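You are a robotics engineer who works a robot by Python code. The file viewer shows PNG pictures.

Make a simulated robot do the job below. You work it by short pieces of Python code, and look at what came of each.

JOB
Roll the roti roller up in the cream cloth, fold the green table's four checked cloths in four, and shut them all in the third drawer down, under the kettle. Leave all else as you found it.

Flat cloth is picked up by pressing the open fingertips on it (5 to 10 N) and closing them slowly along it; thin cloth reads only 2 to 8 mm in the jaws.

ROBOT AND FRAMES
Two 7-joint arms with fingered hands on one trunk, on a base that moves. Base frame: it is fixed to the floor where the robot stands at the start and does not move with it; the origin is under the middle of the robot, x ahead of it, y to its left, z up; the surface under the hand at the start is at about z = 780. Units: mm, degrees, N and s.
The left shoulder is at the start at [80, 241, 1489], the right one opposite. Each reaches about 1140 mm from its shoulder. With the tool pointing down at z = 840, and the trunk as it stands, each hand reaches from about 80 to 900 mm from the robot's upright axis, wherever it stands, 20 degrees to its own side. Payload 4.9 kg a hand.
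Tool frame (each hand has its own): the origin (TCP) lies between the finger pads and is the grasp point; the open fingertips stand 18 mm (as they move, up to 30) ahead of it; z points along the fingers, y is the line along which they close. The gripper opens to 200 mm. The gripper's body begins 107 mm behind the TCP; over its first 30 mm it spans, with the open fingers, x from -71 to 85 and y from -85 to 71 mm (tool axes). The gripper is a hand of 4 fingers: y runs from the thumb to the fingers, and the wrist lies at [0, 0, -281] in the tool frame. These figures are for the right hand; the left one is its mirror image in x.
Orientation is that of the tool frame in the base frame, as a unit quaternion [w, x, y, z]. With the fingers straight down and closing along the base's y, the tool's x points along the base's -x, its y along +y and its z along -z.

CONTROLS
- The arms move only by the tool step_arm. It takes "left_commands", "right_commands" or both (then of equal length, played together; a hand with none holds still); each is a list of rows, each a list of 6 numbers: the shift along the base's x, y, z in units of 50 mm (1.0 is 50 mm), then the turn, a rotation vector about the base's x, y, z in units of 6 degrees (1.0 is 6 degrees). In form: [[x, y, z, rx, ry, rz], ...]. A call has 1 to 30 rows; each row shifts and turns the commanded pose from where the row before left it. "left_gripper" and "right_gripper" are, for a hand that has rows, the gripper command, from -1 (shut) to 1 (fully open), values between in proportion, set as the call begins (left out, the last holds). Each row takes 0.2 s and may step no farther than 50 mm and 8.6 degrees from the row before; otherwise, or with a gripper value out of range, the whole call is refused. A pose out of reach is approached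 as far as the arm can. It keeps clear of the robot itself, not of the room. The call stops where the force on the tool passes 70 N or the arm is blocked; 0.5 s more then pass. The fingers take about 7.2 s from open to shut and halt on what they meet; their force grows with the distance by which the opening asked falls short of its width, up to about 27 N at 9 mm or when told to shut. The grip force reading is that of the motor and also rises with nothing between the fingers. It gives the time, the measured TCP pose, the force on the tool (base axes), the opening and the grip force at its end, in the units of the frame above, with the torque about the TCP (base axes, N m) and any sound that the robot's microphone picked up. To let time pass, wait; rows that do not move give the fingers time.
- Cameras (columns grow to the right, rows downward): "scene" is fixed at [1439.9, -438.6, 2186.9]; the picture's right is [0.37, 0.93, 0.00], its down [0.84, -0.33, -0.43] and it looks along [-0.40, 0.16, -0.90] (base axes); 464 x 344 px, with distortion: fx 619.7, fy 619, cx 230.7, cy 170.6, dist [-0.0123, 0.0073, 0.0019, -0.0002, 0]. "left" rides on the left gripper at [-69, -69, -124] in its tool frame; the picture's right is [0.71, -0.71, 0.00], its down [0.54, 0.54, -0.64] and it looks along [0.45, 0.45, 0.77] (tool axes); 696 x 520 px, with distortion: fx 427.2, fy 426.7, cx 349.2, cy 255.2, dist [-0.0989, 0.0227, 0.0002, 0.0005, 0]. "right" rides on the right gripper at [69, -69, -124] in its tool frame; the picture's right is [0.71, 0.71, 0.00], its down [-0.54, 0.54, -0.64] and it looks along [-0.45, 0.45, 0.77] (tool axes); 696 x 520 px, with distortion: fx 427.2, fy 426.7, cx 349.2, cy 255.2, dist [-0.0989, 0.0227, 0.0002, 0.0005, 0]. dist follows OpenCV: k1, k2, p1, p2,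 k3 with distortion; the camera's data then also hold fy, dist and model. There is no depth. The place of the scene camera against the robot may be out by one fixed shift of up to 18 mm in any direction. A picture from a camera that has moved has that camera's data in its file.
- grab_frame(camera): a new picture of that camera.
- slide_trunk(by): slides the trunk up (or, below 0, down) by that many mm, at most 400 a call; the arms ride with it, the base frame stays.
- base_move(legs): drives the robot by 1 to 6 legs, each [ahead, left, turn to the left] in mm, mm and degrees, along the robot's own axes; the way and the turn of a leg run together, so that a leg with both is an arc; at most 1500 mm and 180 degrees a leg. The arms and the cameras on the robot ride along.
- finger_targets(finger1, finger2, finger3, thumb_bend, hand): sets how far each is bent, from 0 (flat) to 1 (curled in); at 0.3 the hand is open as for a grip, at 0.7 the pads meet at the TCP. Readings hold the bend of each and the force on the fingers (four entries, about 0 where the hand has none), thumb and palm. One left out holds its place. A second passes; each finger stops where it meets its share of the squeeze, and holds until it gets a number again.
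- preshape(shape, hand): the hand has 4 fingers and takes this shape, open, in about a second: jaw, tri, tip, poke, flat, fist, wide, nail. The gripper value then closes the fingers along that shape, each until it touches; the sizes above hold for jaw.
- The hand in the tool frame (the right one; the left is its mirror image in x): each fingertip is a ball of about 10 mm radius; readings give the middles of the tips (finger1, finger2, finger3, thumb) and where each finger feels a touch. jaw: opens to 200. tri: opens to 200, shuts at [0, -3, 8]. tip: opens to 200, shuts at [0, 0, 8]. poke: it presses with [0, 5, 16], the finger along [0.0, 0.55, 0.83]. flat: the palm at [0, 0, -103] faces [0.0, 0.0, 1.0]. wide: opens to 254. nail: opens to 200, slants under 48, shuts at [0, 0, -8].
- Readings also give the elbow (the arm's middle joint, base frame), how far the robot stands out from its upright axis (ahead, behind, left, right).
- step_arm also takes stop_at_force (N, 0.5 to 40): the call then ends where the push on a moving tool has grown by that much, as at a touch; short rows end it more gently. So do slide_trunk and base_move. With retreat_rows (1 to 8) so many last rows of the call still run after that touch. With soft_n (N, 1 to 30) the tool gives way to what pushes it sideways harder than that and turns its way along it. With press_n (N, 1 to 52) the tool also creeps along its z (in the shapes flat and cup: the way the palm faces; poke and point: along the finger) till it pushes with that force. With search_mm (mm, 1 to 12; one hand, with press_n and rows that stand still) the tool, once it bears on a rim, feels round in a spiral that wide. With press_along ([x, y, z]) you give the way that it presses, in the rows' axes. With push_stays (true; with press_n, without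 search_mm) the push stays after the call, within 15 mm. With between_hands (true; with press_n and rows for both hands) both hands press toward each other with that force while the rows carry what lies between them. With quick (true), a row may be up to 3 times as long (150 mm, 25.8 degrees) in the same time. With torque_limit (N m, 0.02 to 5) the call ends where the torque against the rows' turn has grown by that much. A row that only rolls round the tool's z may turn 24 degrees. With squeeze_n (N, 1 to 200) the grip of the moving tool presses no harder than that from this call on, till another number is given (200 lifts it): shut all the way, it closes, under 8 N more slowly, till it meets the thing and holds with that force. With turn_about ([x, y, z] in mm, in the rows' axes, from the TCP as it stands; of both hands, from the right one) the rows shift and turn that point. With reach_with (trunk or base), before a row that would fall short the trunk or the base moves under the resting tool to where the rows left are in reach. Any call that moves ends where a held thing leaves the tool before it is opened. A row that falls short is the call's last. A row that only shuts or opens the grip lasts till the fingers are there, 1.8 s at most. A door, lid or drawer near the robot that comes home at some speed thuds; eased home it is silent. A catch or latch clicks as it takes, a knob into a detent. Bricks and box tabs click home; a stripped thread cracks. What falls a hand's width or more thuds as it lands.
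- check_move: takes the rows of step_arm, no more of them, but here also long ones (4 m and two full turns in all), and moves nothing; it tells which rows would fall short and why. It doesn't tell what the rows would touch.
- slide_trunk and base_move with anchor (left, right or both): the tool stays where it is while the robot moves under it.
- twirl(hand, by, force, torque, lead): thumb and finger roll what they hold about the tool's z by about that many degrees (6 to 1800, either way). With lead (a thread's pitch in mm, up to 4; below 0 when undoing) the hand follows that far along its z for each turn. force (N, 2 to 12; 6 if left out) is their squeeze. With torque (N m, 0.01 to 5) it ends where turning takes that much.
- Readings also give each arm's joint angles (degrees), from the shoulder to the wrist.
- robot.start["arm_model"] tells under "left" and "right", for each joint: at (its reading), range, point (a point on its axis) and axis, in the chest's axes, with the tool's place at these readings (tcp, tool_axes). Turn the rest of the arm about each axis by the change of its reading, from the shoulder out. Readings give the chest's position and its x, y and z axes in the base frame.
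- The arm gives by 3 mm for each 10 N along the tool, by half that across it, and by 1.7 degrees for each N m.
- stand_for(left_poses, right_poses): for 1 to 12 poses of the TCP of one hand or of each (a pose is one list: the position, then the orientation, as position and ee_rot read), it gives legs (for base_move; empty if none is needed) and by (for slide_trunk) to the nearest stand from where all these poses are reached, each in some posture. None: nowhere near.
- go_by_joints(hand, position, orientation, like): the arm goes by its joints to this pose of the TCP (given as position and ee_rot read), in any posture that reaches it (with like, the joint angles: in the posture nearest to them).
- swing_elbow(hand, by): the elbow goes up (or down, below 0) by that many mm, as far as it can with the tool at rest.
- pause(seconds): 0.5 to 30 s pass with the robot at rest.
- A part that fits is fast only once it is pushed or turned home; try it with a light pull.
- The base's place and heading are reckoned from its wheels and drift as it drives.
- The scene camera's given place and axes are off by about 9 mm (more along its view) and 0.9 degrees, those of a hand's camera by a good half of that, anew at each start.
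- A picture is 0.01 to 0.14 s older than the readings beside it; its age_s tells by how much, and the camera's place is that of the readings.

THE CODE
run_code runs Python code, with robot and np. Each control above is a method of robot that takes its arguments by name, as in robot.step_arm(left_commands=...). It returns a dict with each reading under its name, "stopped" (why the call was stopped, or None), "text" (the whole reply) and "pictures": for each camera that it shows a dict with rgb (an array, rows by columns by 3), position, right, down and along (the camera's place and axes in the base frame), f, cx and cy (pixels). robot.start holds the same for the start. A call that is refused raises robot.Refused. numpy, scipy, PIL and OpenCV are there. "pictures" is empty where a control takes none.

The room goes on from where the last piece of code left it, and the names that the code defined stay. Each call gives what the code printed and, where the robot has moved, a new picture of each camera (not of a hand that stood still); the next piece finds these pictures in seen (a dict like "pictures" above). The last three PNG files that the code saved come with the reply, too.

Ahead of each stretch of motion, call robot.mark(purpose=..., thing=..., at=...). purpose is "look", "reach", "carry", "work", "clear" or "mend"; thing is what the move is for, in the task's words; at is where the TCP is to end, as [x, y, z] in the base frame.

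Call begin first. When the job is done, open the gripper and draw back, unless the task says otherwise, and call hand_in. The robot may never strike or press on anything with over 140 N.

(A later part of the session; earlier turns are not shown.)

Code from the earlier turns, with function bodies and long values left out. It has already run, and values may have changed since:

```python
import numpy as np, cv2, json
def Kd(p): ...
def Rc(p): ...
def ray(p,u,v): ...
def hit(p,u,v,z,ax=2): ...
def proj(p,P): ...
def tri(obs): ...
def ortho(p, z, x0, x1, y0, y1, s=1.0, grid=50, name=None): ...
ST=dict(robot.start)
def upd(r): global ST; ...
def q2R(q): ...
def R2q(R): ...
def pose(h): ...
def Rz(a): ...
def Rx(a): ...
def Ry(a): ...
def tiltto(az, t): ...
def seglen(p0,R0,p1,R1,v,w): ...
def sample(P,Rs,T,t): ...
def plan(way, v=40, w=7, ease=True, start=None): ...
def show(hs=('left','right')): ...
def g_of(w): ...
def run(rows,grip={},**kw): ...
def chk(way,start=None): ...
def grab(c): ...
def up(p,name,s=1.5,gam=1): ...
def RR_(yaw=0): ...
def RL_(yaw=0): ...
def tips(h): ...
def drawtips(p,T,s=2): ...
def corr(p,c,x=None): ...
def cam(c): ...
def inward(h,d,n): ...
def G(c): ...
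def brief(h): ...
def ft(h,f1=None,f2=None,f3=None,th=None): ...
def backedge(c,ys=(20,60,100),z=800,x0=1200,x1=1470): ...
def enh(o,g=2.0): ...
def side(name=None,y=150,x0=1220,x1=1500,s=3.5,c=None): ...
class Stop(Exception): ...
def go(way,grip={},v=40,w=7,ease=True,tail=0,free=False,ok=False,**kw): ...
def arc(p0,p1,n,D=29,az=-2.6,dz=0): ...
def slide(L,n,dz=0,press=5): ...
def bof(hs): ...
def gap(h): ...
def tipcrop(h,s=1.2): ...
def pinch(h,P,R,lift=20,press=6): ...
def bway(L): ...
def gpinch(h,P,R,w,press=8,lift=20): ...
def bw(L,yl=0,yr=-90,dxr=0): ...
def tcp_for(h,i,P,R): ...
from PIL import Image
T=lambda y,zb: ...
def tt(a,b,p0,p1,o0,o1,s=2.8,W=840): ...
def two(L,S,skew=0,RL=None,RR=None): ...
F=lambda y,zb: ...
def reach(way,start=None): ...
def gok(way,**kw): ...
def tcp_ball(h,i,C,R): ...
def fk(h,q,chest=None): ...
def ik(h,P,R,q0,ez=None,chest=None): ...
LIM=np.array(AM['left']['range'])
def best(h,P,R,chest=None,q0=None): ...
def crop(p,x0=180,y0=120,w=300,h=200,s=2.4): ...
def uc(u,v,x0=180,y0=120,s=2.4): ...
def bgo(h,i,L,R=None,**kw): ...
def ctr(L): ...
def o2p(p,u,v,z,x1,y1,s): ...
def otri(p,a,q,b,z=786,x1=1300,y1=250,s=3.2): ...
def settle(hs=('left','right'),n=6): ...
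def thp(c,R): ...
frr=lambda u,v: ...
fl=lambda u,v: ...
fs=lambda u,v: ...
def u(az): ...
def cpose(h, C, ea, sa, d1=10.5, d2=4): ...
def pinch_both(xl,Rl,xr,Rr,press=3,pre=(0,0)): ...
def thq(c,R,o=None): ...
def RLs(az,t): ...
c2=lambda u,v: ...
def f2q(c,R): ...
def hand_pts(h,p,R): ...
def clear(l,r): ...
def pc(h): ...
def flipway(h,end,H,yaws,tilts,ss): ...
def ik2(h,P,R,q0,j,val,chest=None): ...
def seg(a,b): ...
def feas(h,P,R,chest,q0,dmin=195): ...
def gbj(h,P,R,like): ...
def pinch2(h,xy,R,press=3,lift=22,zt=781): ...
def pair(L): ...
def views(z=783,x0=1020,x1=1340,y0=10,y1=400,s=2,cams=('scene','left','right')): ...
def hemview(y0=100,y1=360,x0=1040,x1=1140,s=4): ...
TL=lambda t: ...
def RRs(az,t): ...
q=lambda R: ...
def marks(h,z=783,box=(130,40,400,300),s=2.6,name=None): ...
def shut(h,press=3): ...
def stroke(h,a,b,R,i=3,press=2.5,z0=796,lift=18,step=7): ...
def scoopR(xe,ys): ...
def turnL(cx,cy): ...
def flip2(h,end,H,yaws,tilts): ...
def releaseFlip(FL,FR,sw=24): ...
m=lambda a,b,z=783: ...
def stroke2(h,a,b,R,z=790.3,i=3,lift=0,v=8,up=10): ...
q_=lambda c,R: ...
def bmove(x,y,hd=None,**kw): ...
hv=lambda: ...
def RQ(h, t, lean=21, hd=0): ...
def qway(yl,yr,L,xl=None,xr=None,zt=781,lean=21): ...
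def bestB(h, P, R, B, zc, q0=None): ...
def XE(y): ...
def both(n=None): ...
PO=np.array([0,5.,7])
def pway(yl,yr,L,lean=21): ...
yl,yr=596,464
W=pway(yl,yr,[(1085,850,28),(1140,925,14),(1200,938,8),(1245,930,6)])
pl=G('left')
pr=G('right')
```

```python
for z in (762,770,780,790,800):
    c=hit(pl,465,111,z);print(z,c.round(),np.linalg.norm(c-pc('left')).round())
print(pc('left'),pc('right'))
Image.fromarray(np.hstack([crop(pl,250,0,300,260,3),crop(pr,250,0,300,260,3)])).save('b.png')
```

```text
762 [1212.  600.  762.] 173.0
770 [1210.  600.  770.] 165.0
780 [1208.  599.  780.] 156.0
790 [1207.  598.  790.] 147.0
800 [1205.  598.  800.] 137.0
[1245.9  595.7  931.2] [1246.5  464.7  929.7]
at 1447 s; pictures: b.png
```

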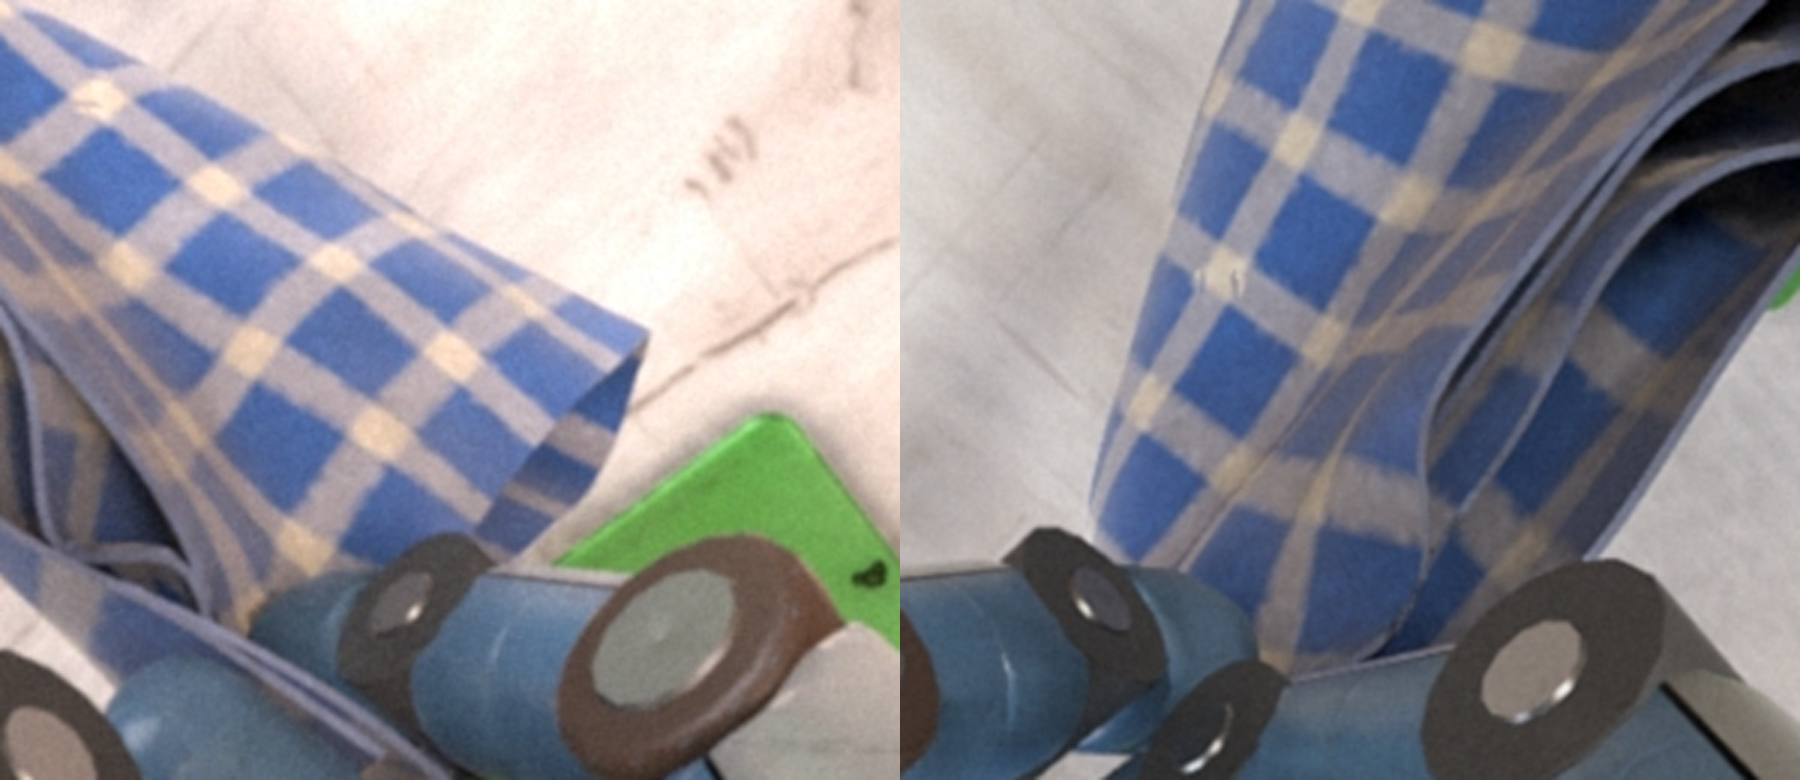

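```python
robot.mark(purpose='carry',thing='blue checked cloth',at=[1010,598,775])
W=pway(yl,yr,[(1243,906,6),(1225,902,7),(1165,897,10),(1130,882,14)])
gok(W,v=14,w=5);brief('left');brief('right');print(gap('left'),gap('right'))
pl=G('left');pr=G('right')
Image.fromarray(np.hstack([crop(pl,200,0,300,280,3),crop(pr,250,0,300,280,3)])).save('b.png')
```

```text
left 1449.6 [1123.4, 598.6, 886.3] F [-0.9, -1.4, -2.1] w 52.6 g 0.1 b [1.0, 0.67, 0.86, 0.71] tips [[26.2, -57.2], [15.4, 9.8], [-15.3, -23.5], [-5.0, 4.1]] 
right 1449.6 [1123.2, 462.5, 886.8] F [-0.6, -0.6, 0.1] w 16.2 g 0.1 b [0.85, 0.66, 1.0, 0.73] tips [[-16.1, -23.5], [16.6, 11.0], [24.7, -58.1], [-3.1, 3.5]] 
21.19646196892302 21.079611002103434
at 1450 s; pictures: scene, right, left, b.png
```

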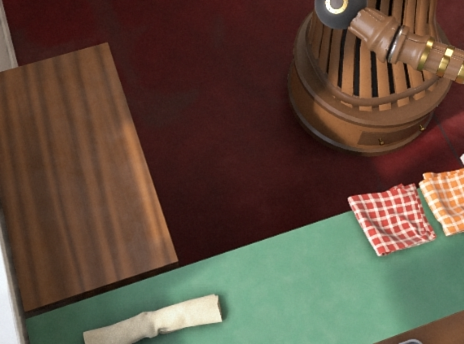

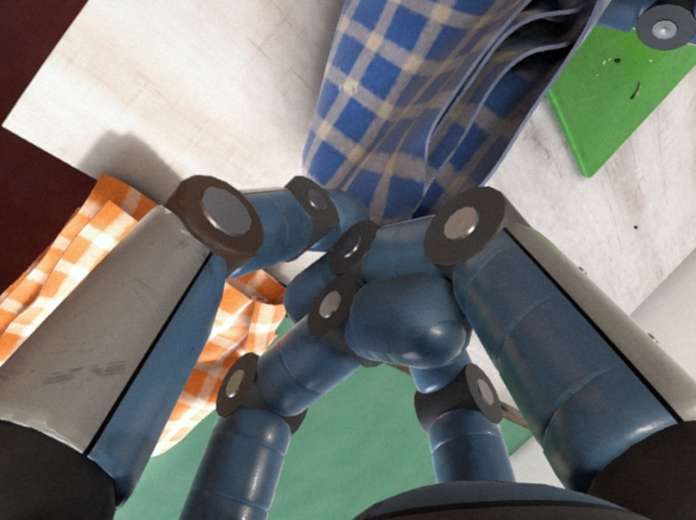

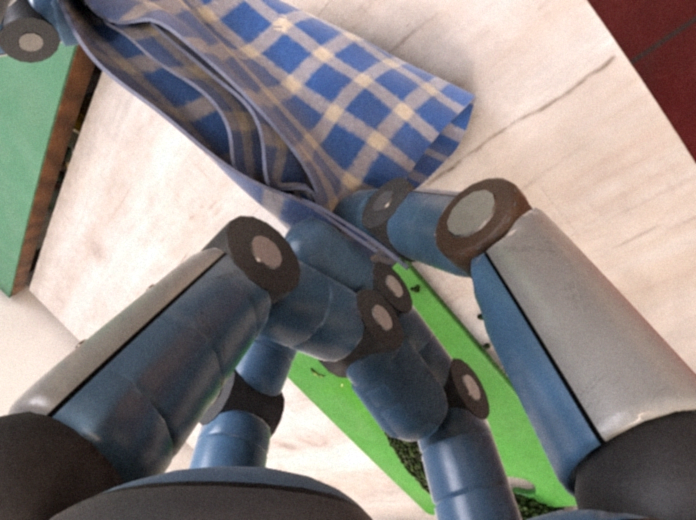

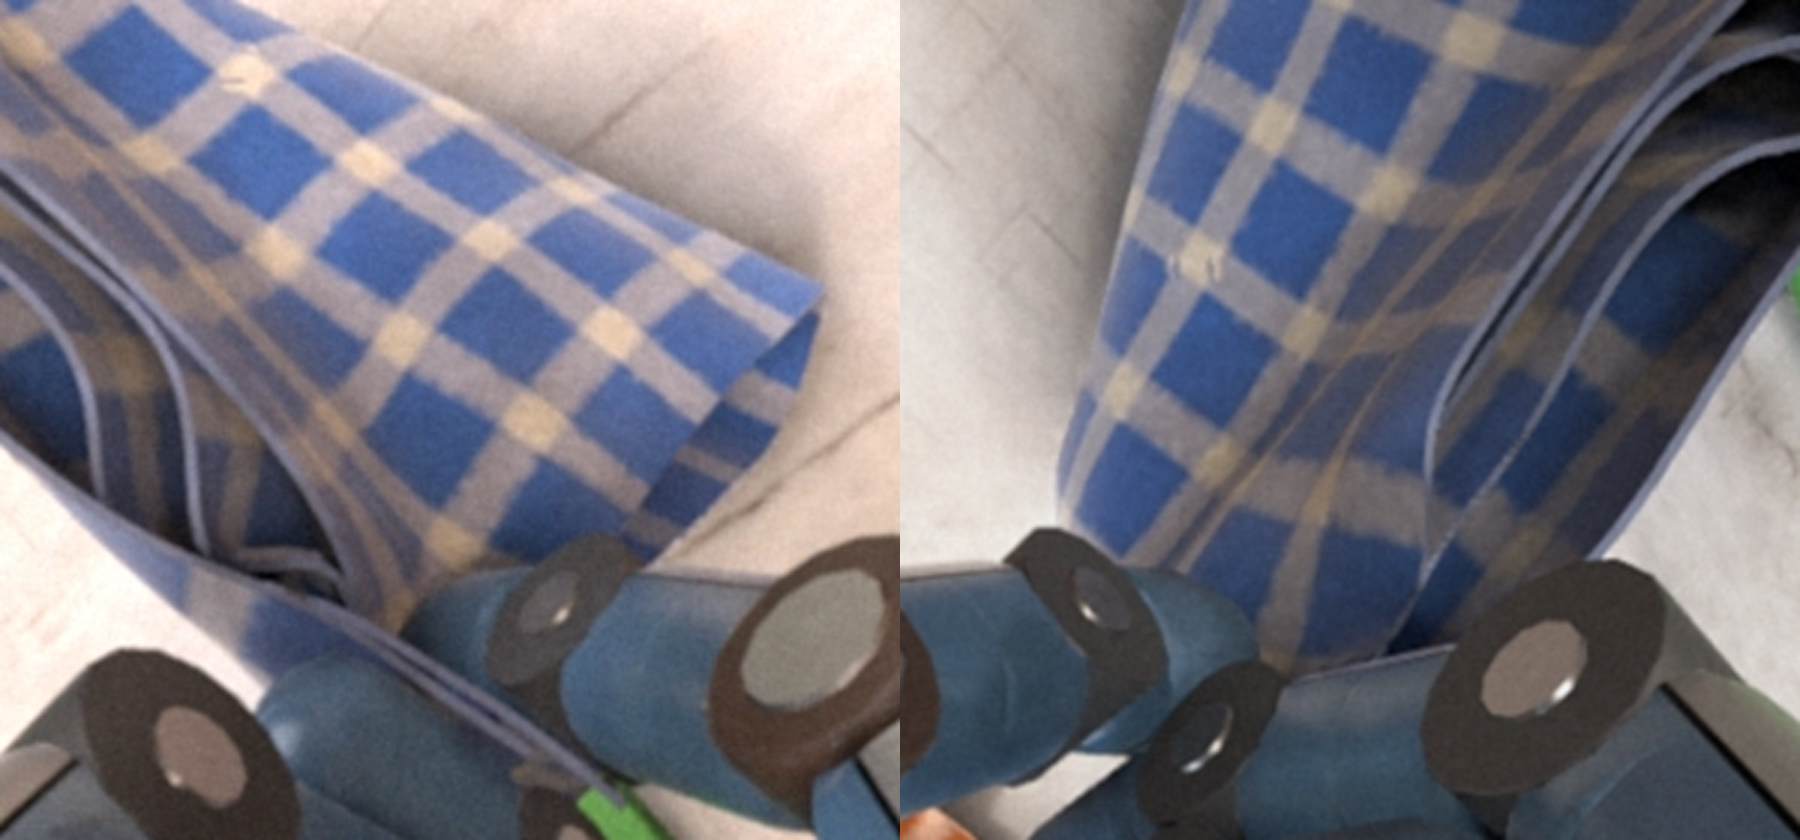

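```python
A=lambda u,v:(200+u/3-.33,v/3-.33);B=lambda u,v:(250+(u-900)/3-.33,v/3-.33)
print(tri([(pl,*A(243,76)),(pr,*B(1197,262))]))
print(tri([(pl,*A(150,157)),(pr,*B(1272,122))]))
print(tri([(pl,*A(150,157)),(pr,*B(1305,330))]))
print(tri([(pl,*A(372,163)),(pr,*B(1272,122))]))
print(tri([(pl,*A(447,112)),(pr,*B(1185,75))]))
for z in (762,770,780,790,800):
    c=hit(pl,*A(825,292),z);print(z,c.round(),np.linalg.norm(c-pc('left')).round())
print(pc('left'))
```

```text
(array([1120.5,  509.2,  822.3]), array([0.3, 0.3]))
(array([1103.3,  522.1,  867.4]), array([9.6, 9.6]))
(array([1131.8,  511.2,  839.9]), array([0., 0.]))
(array([1115.6,  532.2,  819.9]), array([0.1, 0.1]))
(array([1108.6,  531.6,  800.7]), array([0.4, 0.4]))
762 [1092.  595.  762.] 125.0
770 [1090.  595.  770.] 118.0
780 [1087.  594.  780.] 110.0
790 [1084.  594.  790.] 102.0
800 [1081.  593.  800.] 95.0
[1130.   596.1  881.2]
at 1450 s; pictures: none, as the robot has not moved
```

```python
robot.mark(purpose='mend',thing='blue checked cloth',at=[1140,598,862])
W=pway(yl,yr,[(1180,895,16),(1248,890,20),(1252,870,24),(1230,863,26),(1160,858,30)])
gok(W,v=16,w=5);brief('left');brief('right');print(gap('left'),gap('right'))
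pl=G('left');pr=G('right')
Image.fromarray(np.hstack([crop(pl,200,0,300,280,3),crop(pr,250,0,300,280,3)])).save('b.png')
```

```text
left 1453.6 [1152.5, 598.3, 861.2] F [-0.3, -0.9, -2.6] w 52.2 g 0.1 b [1.0, 0.67, 0.86, 0.72] tips [[26.2, -57.2], [15.4, 9.8], [-15.3, -23.5], [-5.0, 4.1]] 
right 1453.6 [1152.8, 461.3, 861.9] F [0.1, -0.9, -0.3] w 16.2 g 0.1 b [0.85, 0.66, 1.0, 0.73] tips [[-16.1, -23.5], [17.2, 10.8], [24.7, -58.1], [-2.5, 2.7]] 
21.19646196892302 21.302347288503206
at 1454 s; pictures: scene, right, left, b.png
```

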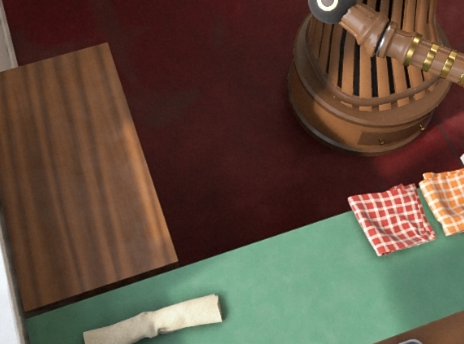

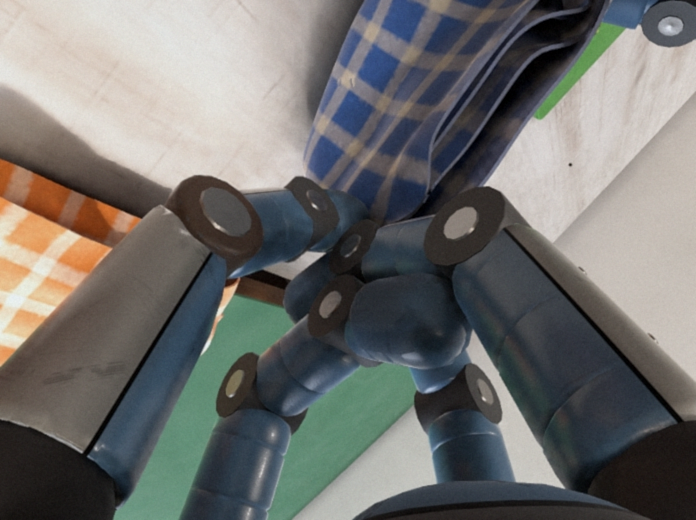

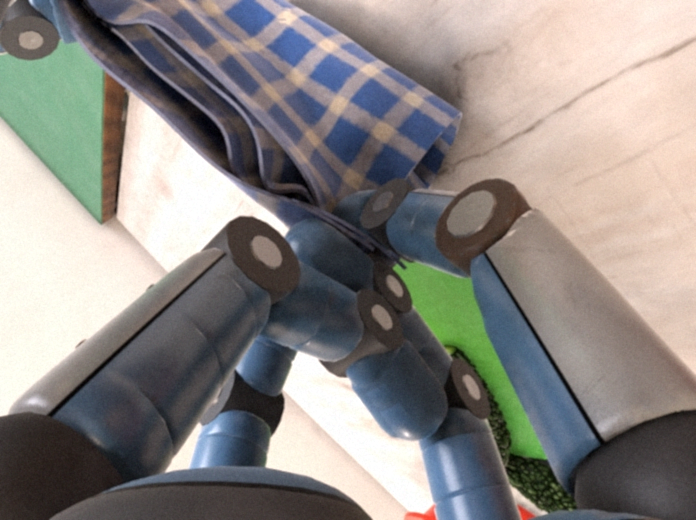

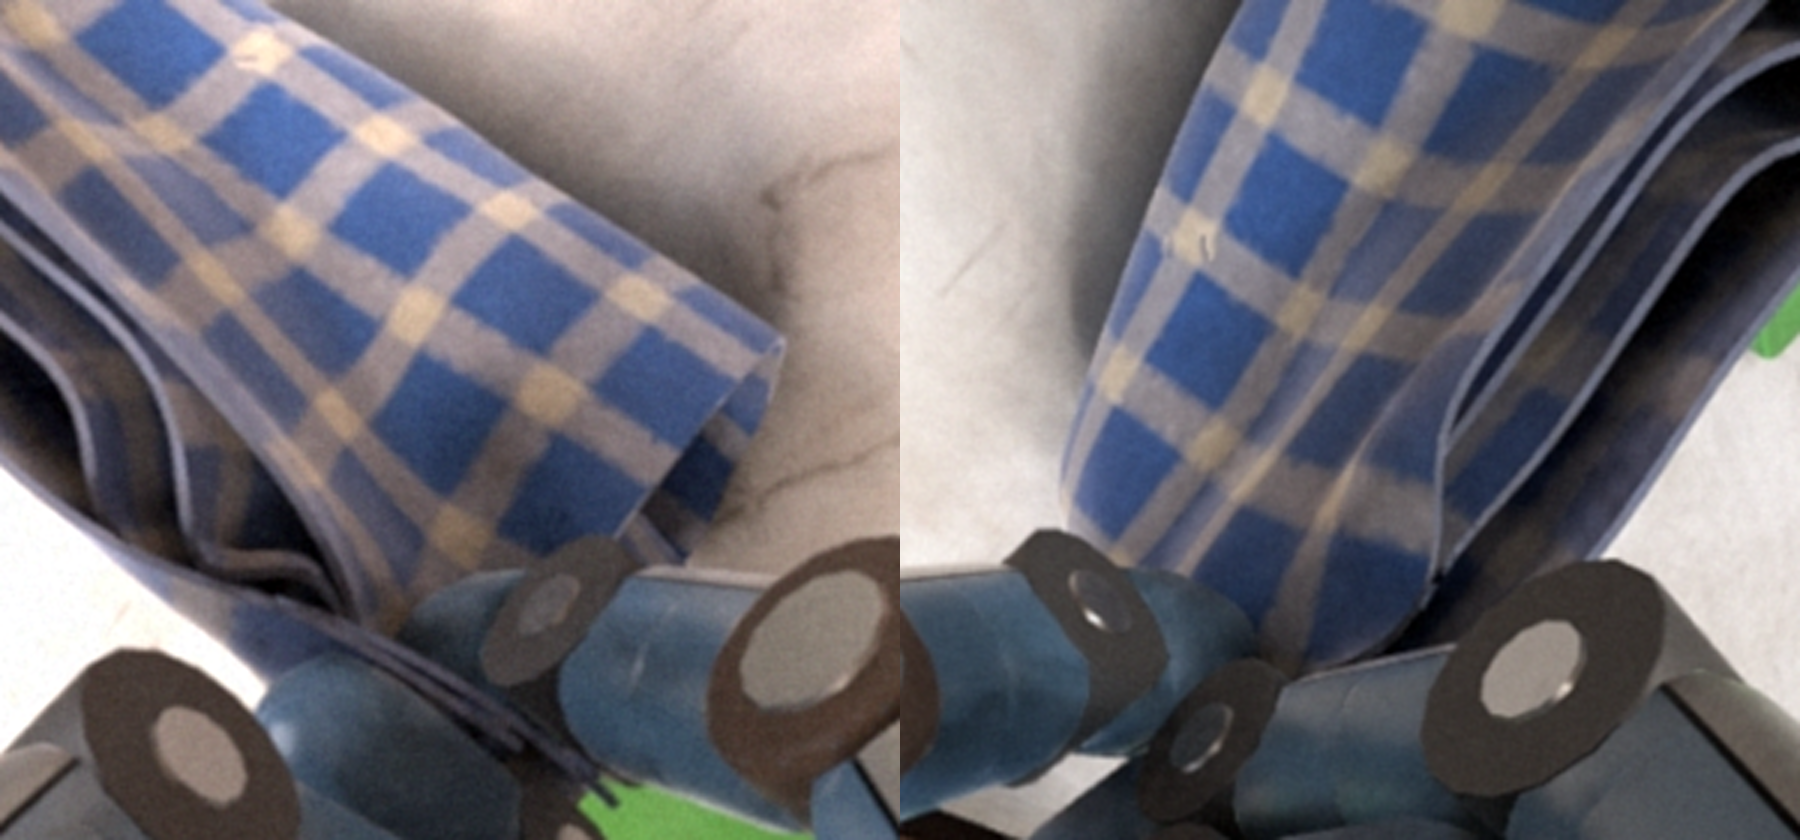

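```python
robot.mark(purpose='carry',thing='blue checked cloth',at=[1010,598,775])
W=pway(yl,yr,[(1120,843,33),(1085,826,37),(1058,808,41)])
gok(W,v=14,w=5);brief('left');brief('right');print(gap('left'),gap('right'))
pl=G('left');pr=G('right')
Image.fromarray(np.hstack([crop(pl,200,0,300,280,3),crop(pr,250,0,300,280,3)])).save('b.png')
```

```text
left 1456.2 [1049.0, 598.7, 809.9] F [0.4, -1.3, -2.5] w 52.2 g 0.2 b [1.0, 0.67, 0.86, 0.72] tips [[26.2, -57.2], [15.4, 9.8], [-15.3, -23.5], [-3.9, 4.3]] 
right 1456.2 [1049.2, 461.3, 809.7] F [0.0, -0.8, 0.2] w 15.8 g 0.0 b [0.85, 0.66, 1.0, 0.73] tips [[-16.1, -23.5], [17.2, 10.8], [24.7, -58.1], [-2.5, 2.7]] 
20.074610830598935 21.302347288503206
at 1456 s; pictures: scene, right, left, b.png
```

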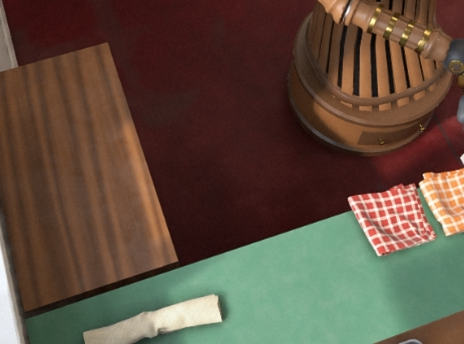

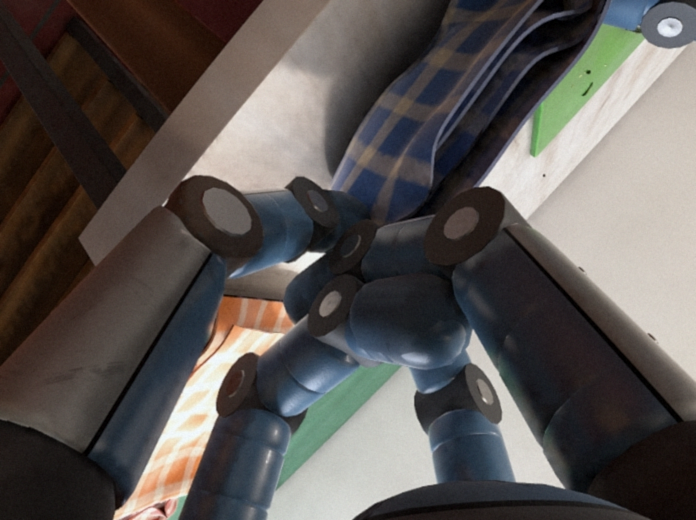

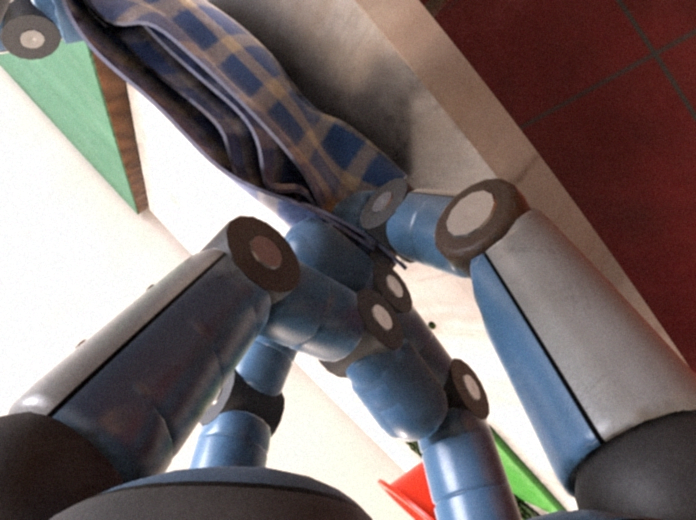

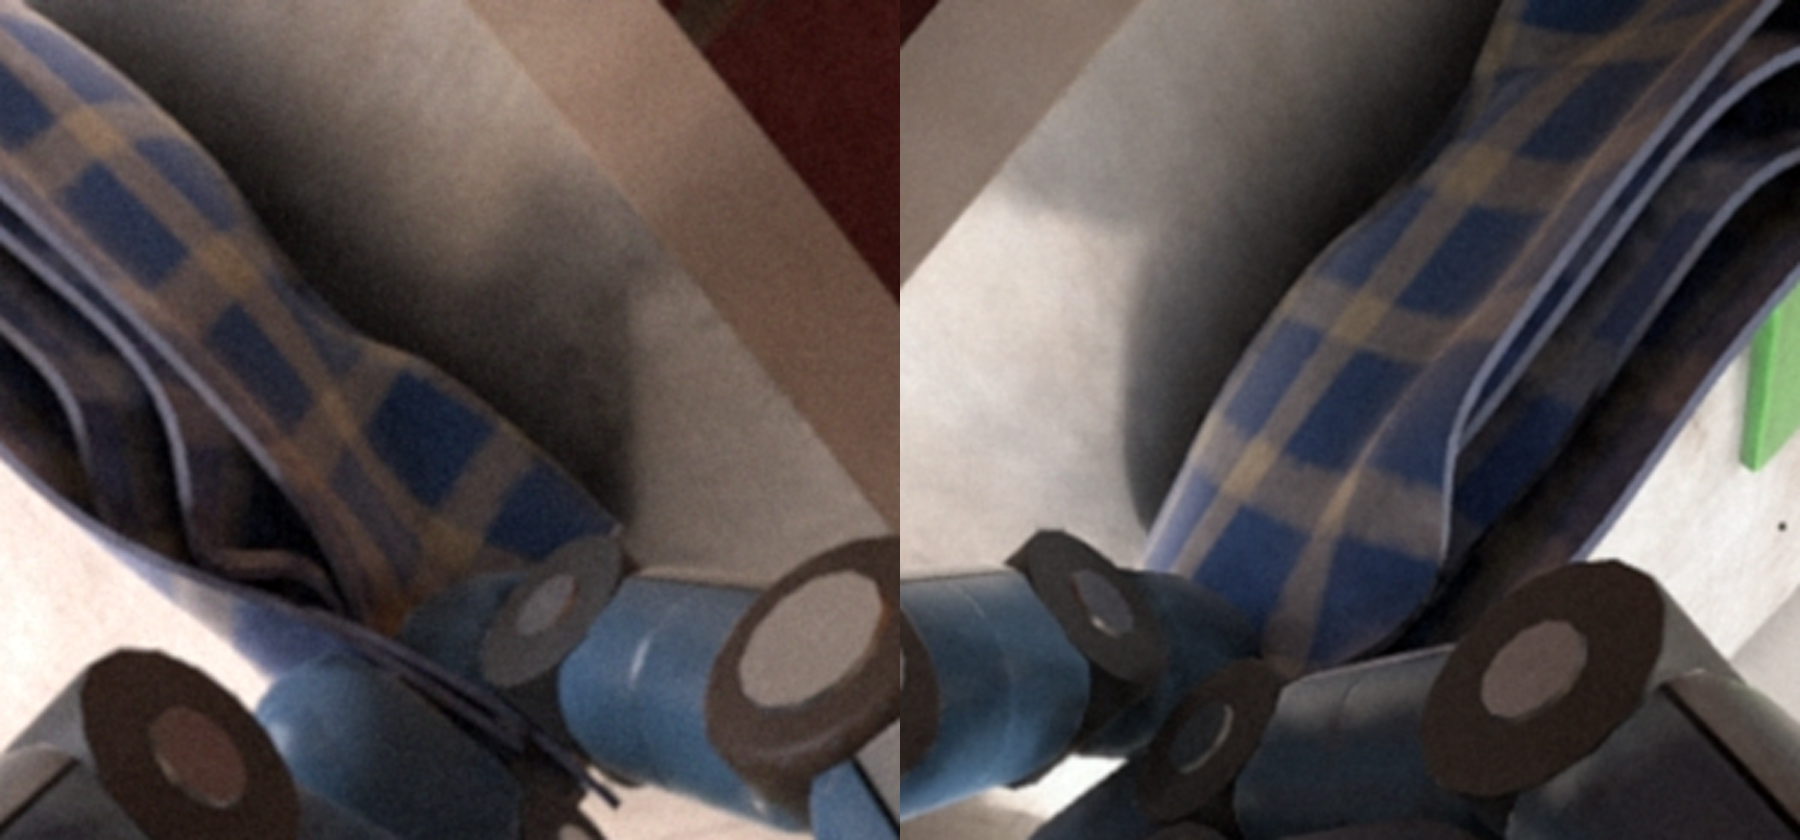

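```python
W={'left':pway(yl,yr,[(1041,793,44),(1025,779,46)])['left'],'right':pway(yl,yr,[(1039,793,44),(1022,779,46)])['right']}
gok(W,v=10,w=5);brief('left');brief('right')
robot.mark(purpose='clear',thing='blue checked cloth',at=[970,598,860])
ft('right',None,.58,None,.62);ft('left',None,.58,None,.62);f0=both()
W=pway(yl,yr,[(1012,772,46),(985,775,42),(975,830,25),(1010,900,10)])
gok(W,v=16,w=6);brief('left');brief('right')
Image.fromarray(f0).save('b.png')
P=views(z=764,x0=970,x1=1220,y0=410,y1=670,s=3,cams=('left','right'))
```

```text
left 1457.8 [1017.1, 598.5, 780.1] F [0.9, -0.9, -1.9] w 52.2 g 0.1 b [1.0, 0.67, 0.86, 0.72] tips [[26.2, -57.2], [15.4, 9.8], [-15.3, -23.5], [-3.9, 4.3]] 
right 1457.8 [1014.0, 461.5, 779.5] F [1.2, -0.2, 0.1] w 15.8 g 0.2 b [0.85, 0.66, 1.0, 0.73] tips [[-16.1, -23.5], [17.2, 10.8], [24.7, -58.1], [-2.5, 2.7]] 
right 1459.0 [1014.0, 461.4, 779.7] F [1.1, -0.6, 0.3] w 25.9 g 0.0 b [0.85, 0.58, 1.0, 0.63] tips [[-16.1, -23.5], [37.4, 10.5], [24.7, -58.1], [-25.3, 5.3]] 
left 1460.3 [1017.0, 598.5, 780.2] F [1.0, -0.3, -1.9] w 57.2 g 0.1 b [1.0, 0.59, 0.86, 0.63] tips [[26.2, -57.2], [36.4, 8.8], [-15.3, -23.5], [-24.7, 4.9]] 
left 1464.0 [1004.7, 598.4, 904.4] F [-0.7, -1.5, -1.6] w 57.2 g 0.0 b [1.0, 0.57, 0.86, 0.63] tips [[26.2, -57.2], [41.9, 8.4], [-15.3, -23.5], [-24.7, 4.9]] 
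right 1464.0 [1003.6, 461.6, 905.9] F [-0.1, -0.6, -1.6] w 25.9 g 0.1 b [0.85, 0.57, 1.0, 0.62] tips [[-16.1, -23.5], [41.9, 8.4], [24.7, -58.1], [-24.6, 3.9]]
at 1464 s; pictures: scene, right, left, b.png, l.png, r.png
```

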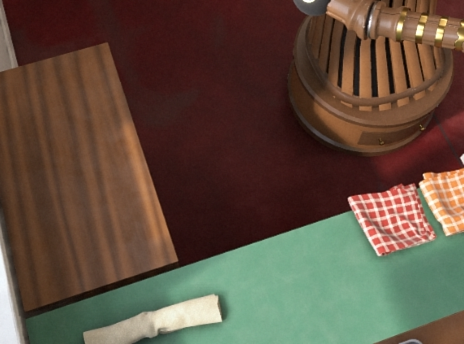

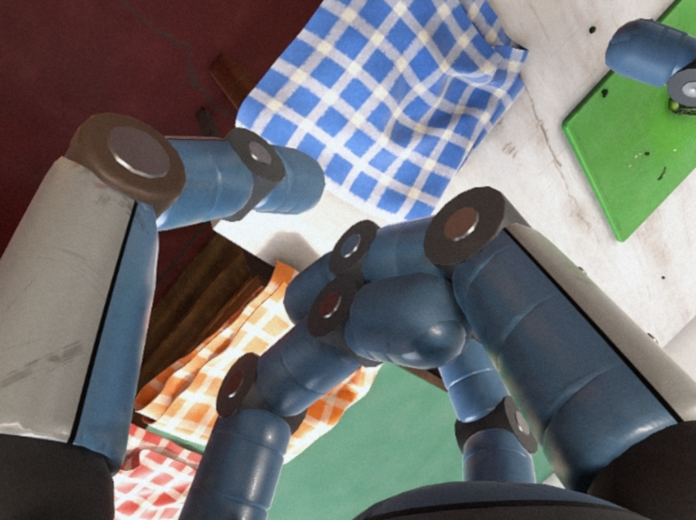

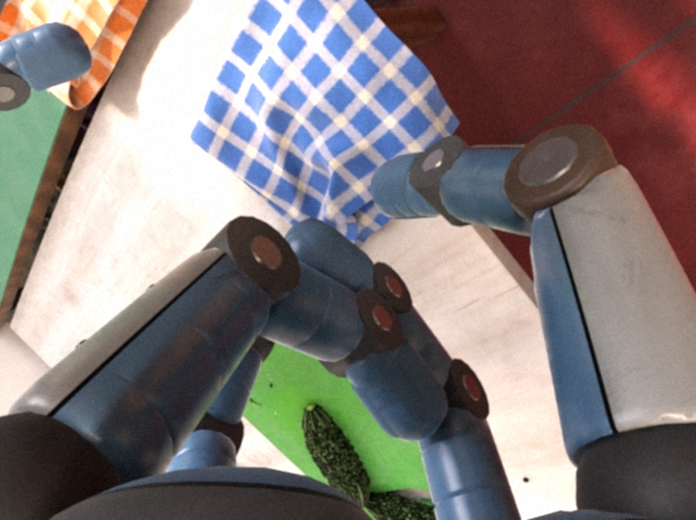

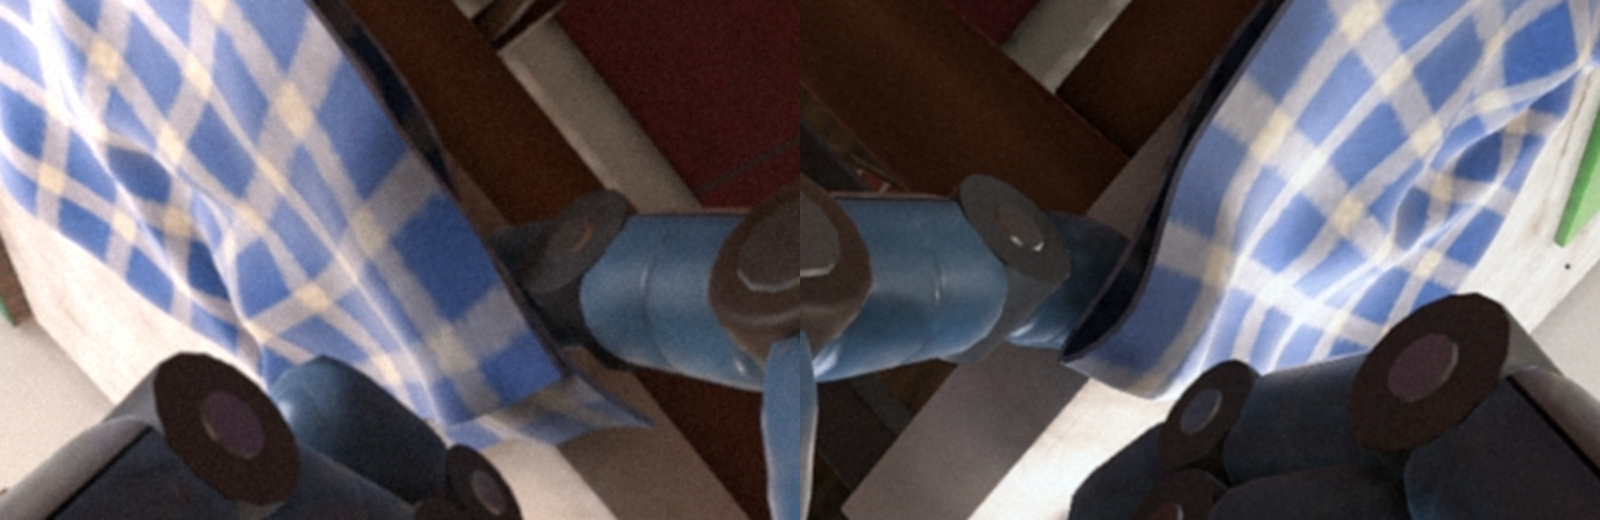

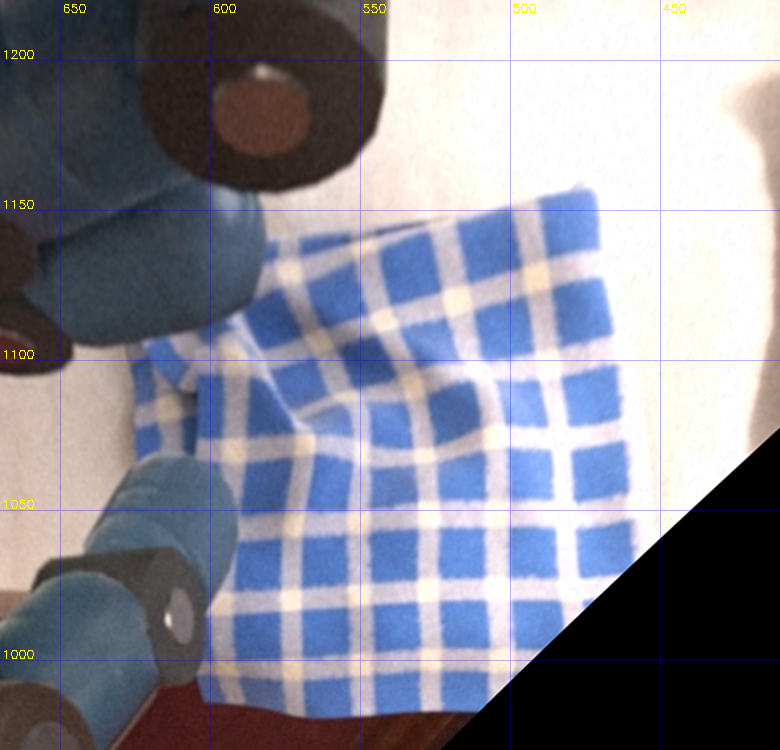

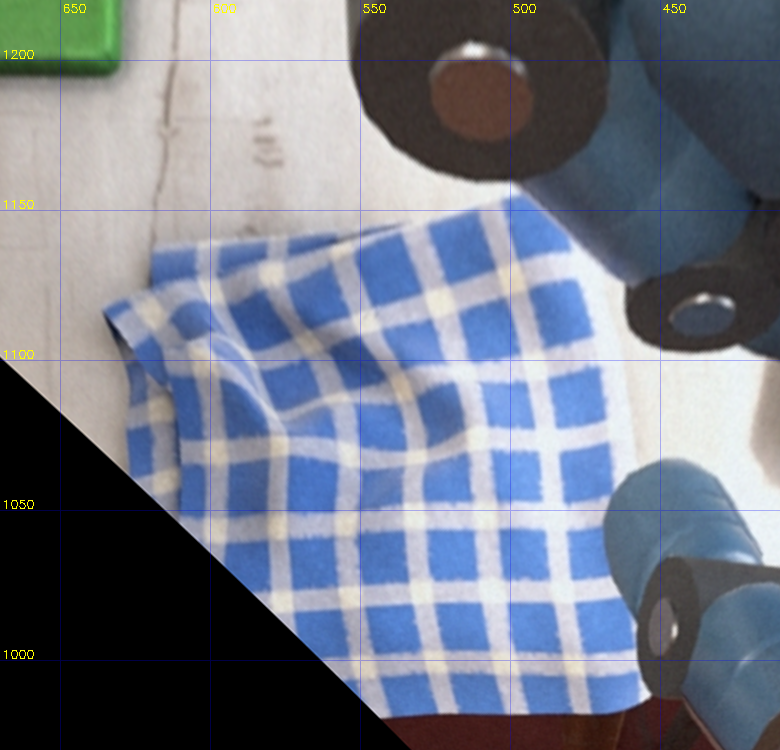

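```python
print(LIM)
for hd in (-12,-20,-28,-35):
    print(hd)
    for h,P_,R in (('left',(1560,-400,801),RL_(0)),('left',(1560,-380,812),tiltto(280,22)*RL_(-10)),('right',(1560,-540,801),RR_(0)),('right',(1560,-540,812),tiltto(70,20)*RR_(-20))):
        s=bestB(h,P_,R,(749,-56,hd),1320);print('  ',h,s)
```

```text
[[-107.  107.]
 [ -66.  124.]
 [-147.  147.]
 [   2.  147.]
 [-164.  164.]
 [-115.  115.]
 [-172.  172.]]
-12
   left (array([-22.,  73., -74.,  11.,  70., -69., -44.]), 9, array([ 854.,  602., 1317.]), np.float64(22.1))
   left (array([ -2.,  63., -67.,  42.,  67., -65., -31.]), 40, array([ 875.,  747., 1255.]), np.float64(0.0))
   right (array([ 20.,  70., -80.,  32.,  71., -79., -90.]), 30, array([ 889.,  212., 1297.]), np.float64(0.0))
   right (array([ 25.,  67., -67.,  31.,  80., -78., -83.]), 29, array([ 872.,  175., 1281.]), np.float64(0.0))
-20
   left (array([-15.,  72., -65.,  11.,  62., -74., -45.]), 9, array([ 877.,  656., 1316.]), np.float64(7.9))
   left (array([ 13.,  60., -70.,  56.,  63., -68., -24.]), 47, array([ 862.,  852., 1230.]), np.float64(0.0))
   right (array([   1.,   72.,  -69.,   11.,   66.,  -74., -100.]), 9, array([ 906.,  352., 1317.]), np.float64(8.3))
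   right (array([  8.,  73., -84.,  11., 102., -72., -92.]), 9, array([ 907.,  304., 1314.]), np.float64(7.9))
-28
   left (array([  4.,  68., -71.,  34.,  62., -82., -34.]), 32, array([ 889.,  795., 1282.]), np.float64(0.0))
   left (array([ 27.,  57., -72.,  66.,  60., -70., -19.]), 45, array([ 826.,  940., 1210.]), np.float64(0.0))
   right (array([ -7.,  73., -79.,  11.,  76., -69., -99.]), 9, array([ 896.,  415., 1318.]), np.float64(23.4))
   right (array([ -1.,  74., -88.,  11., 105., -67., -91.]), 9, array([ 904.,  371., 1316.]), np.float64(22.4))
-35
   left (array([ 19.,  65., -74.,  49.,  60., -85., -28.]), 30, array([ 866.,  900., 1259.]), np.float64(0.0))
   left (array([ 39.,  55., -74.,  74.,  59., -72., -17.]), 43, array([ 781., 1005., 1194.]), np.float64(0.0))
   right (array([-14.,  75., -98.,  11.,  94., -63., -99.]), 9, array([ 880.,  467., 1318.]), np.float64(35.6))
   right (array([ -9.,  74., -87.,  11., 104., -63., -90.]), 9, array([ 893.,  426., 1316.]), np.float64(34.9))
at 1464 s; pictures: none, as the robot has not moved
```

```python
robot.mark(purpose='reach',thing='purple checked cloth',at=[1400,-250,930])
gok({'left':[((1030,665,935),RL_(0))],'right':[((1030,375,935),RR_(0))]},v=30,w=8)
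ft('left',None,.68,0,.585);ft('right',0,.68,None,.585)
bmove(690,-35)
p=G('scene');Image.fromarray(ortho(p,783,950,1350,-450,420,1.6,50)).save('s.png')
P=views(z=783,x0=1000,x1=1800,y0=-750,y1=150,s=1.1,cams=('left','right'));brief('left');brief('right')
```

```text
left 1469.1 [1029.8, 664.6, 936.4] F [-0.5, -1.0, -1.5] w 65.2 g 0.1 b [1.0, 0.68, 0.49, 0.58] tips [[25.9, -57.2], [15.4, 8.6], [58.9, 15.9], [-38.9, 8.0]] 
right 1470.4 [1030.1, 375.1, 935.1] F [-0.4, 0.5, 0.0] w 30.2 g 0.1 b [0.65, 0.65, 1.0, 0.59] tips [[22.5, 7.3], [19.7, 9.9], [25.5, -56.4], [-39.2, 7.5]] 
None [688.6, -27.1, 1.0]
left 1474.2 [1323.2, 89.8, 936.8] F [0.1, -1.4, -0.5] w 65.2 g 0.1 b [1.0, 0.68, 0.0, 0.58] tips [[25.9, -57.2], [15.4, 8.6], [139.1, -10.5], [-38.9, 8.0]] 
right 1474.2 [1325.8, -199.6, 935.8] F [0.9, -2.3, -1.4] w 131.4 g 0.0 b [0.03, 0.68, 1.0, 0.58] tips [[140.5, -10.1], [15.3, 8.7], [25.5, -56.4], [-39.8, 8.9]]
at 1474 s; pictures: scene, right, left, s.png, l.png, r.png
```

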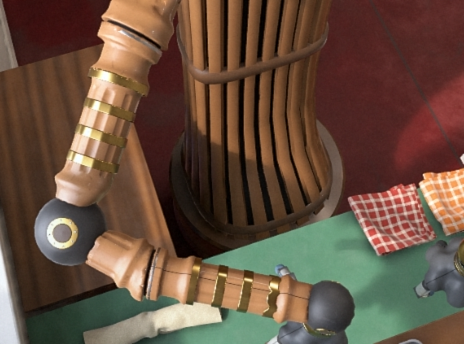

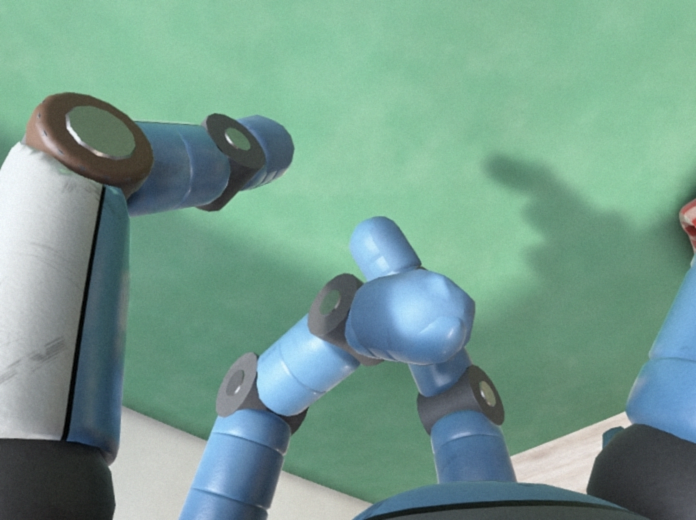

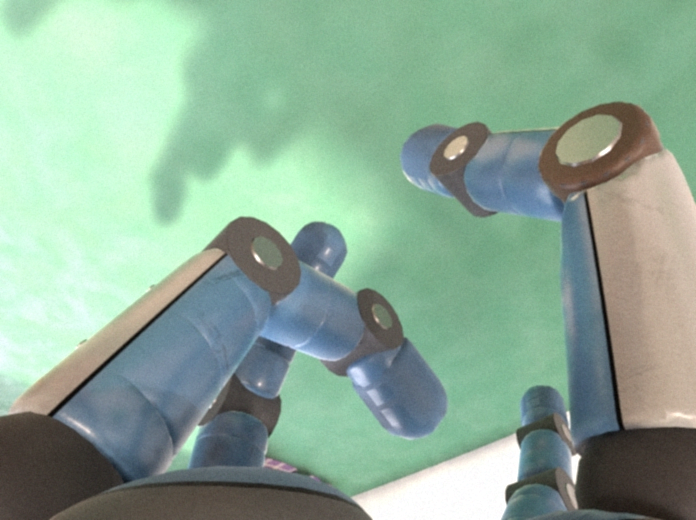

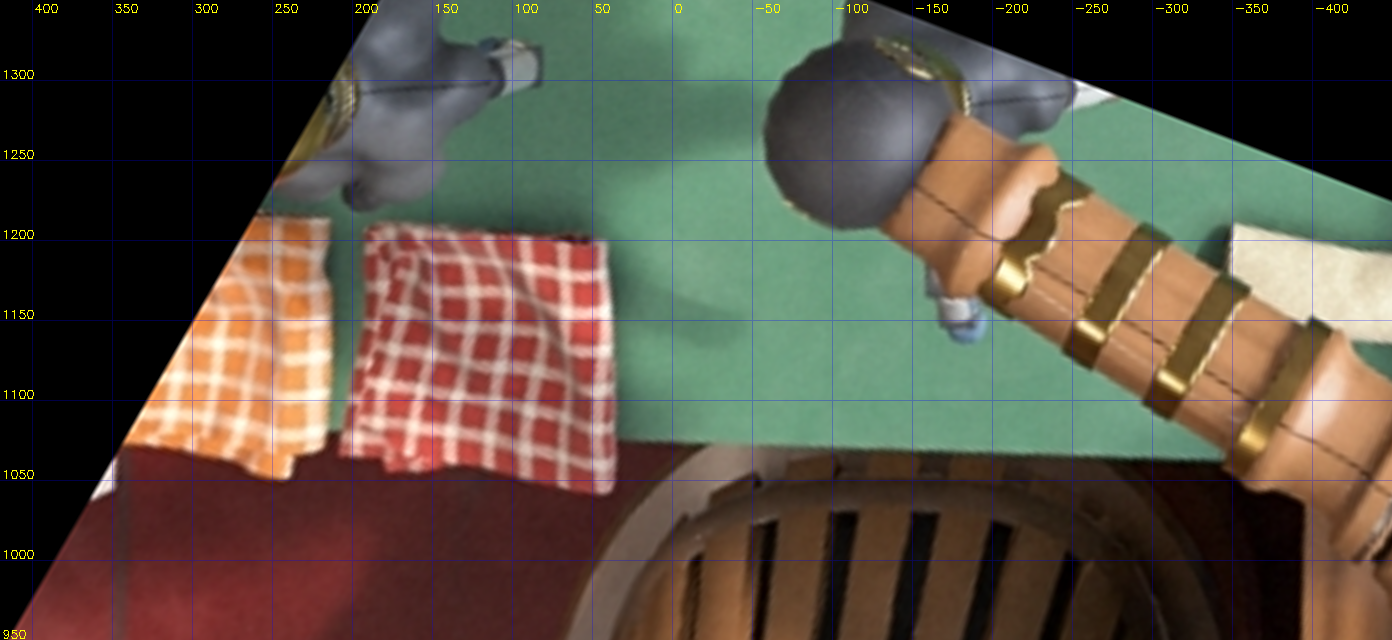

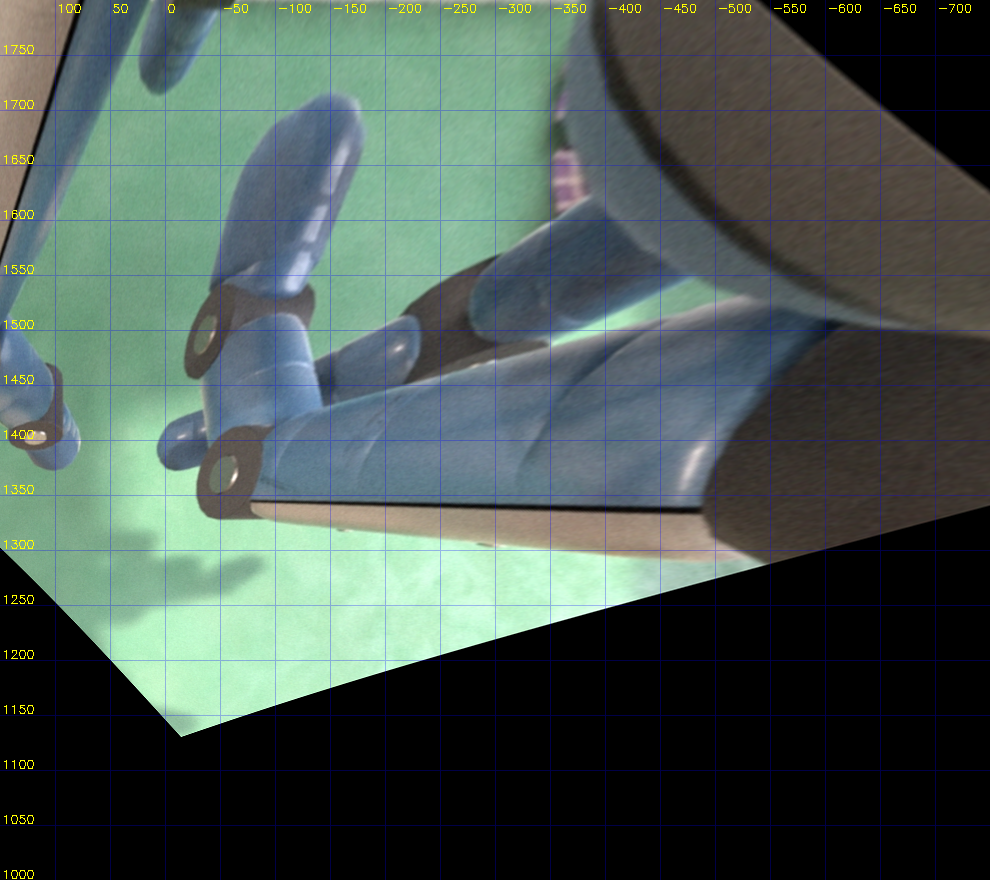

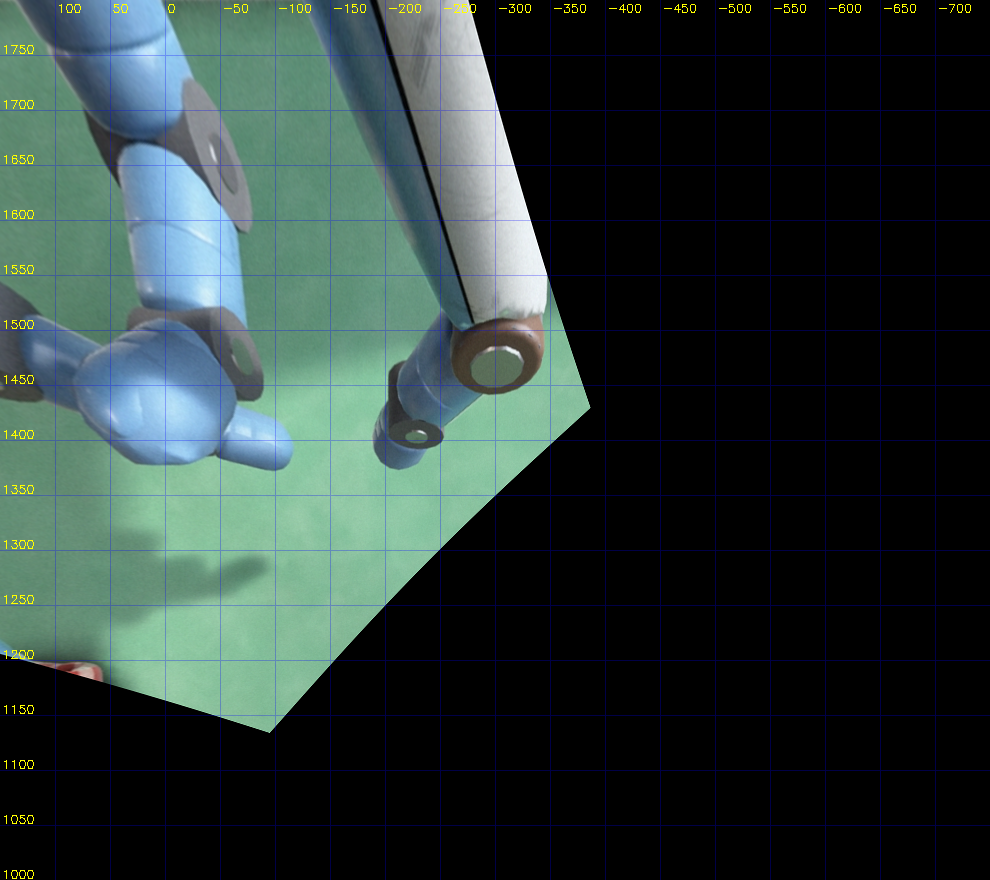

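```python
t=tips('right')[0];q=proj(p,t)[0];print(t,q)
im=crop(p,250,245,70,60,12);cv2.circle(im,(int((q[0]-250+.5)*12),int((q[1]-245+.5)*12)),6,(255,0,0),-1);Image.fromarray(im).save('a.png');print(ST['right_elbow'],ST['stands out'])
```

```text
[1185.3 -200.7  946.2] [285.7 266.8]
[1085.0, -539.0, 1264.0] [790.0, 300.0, 540.0, 600.0]
at 1474 s; pictures: a.png
```

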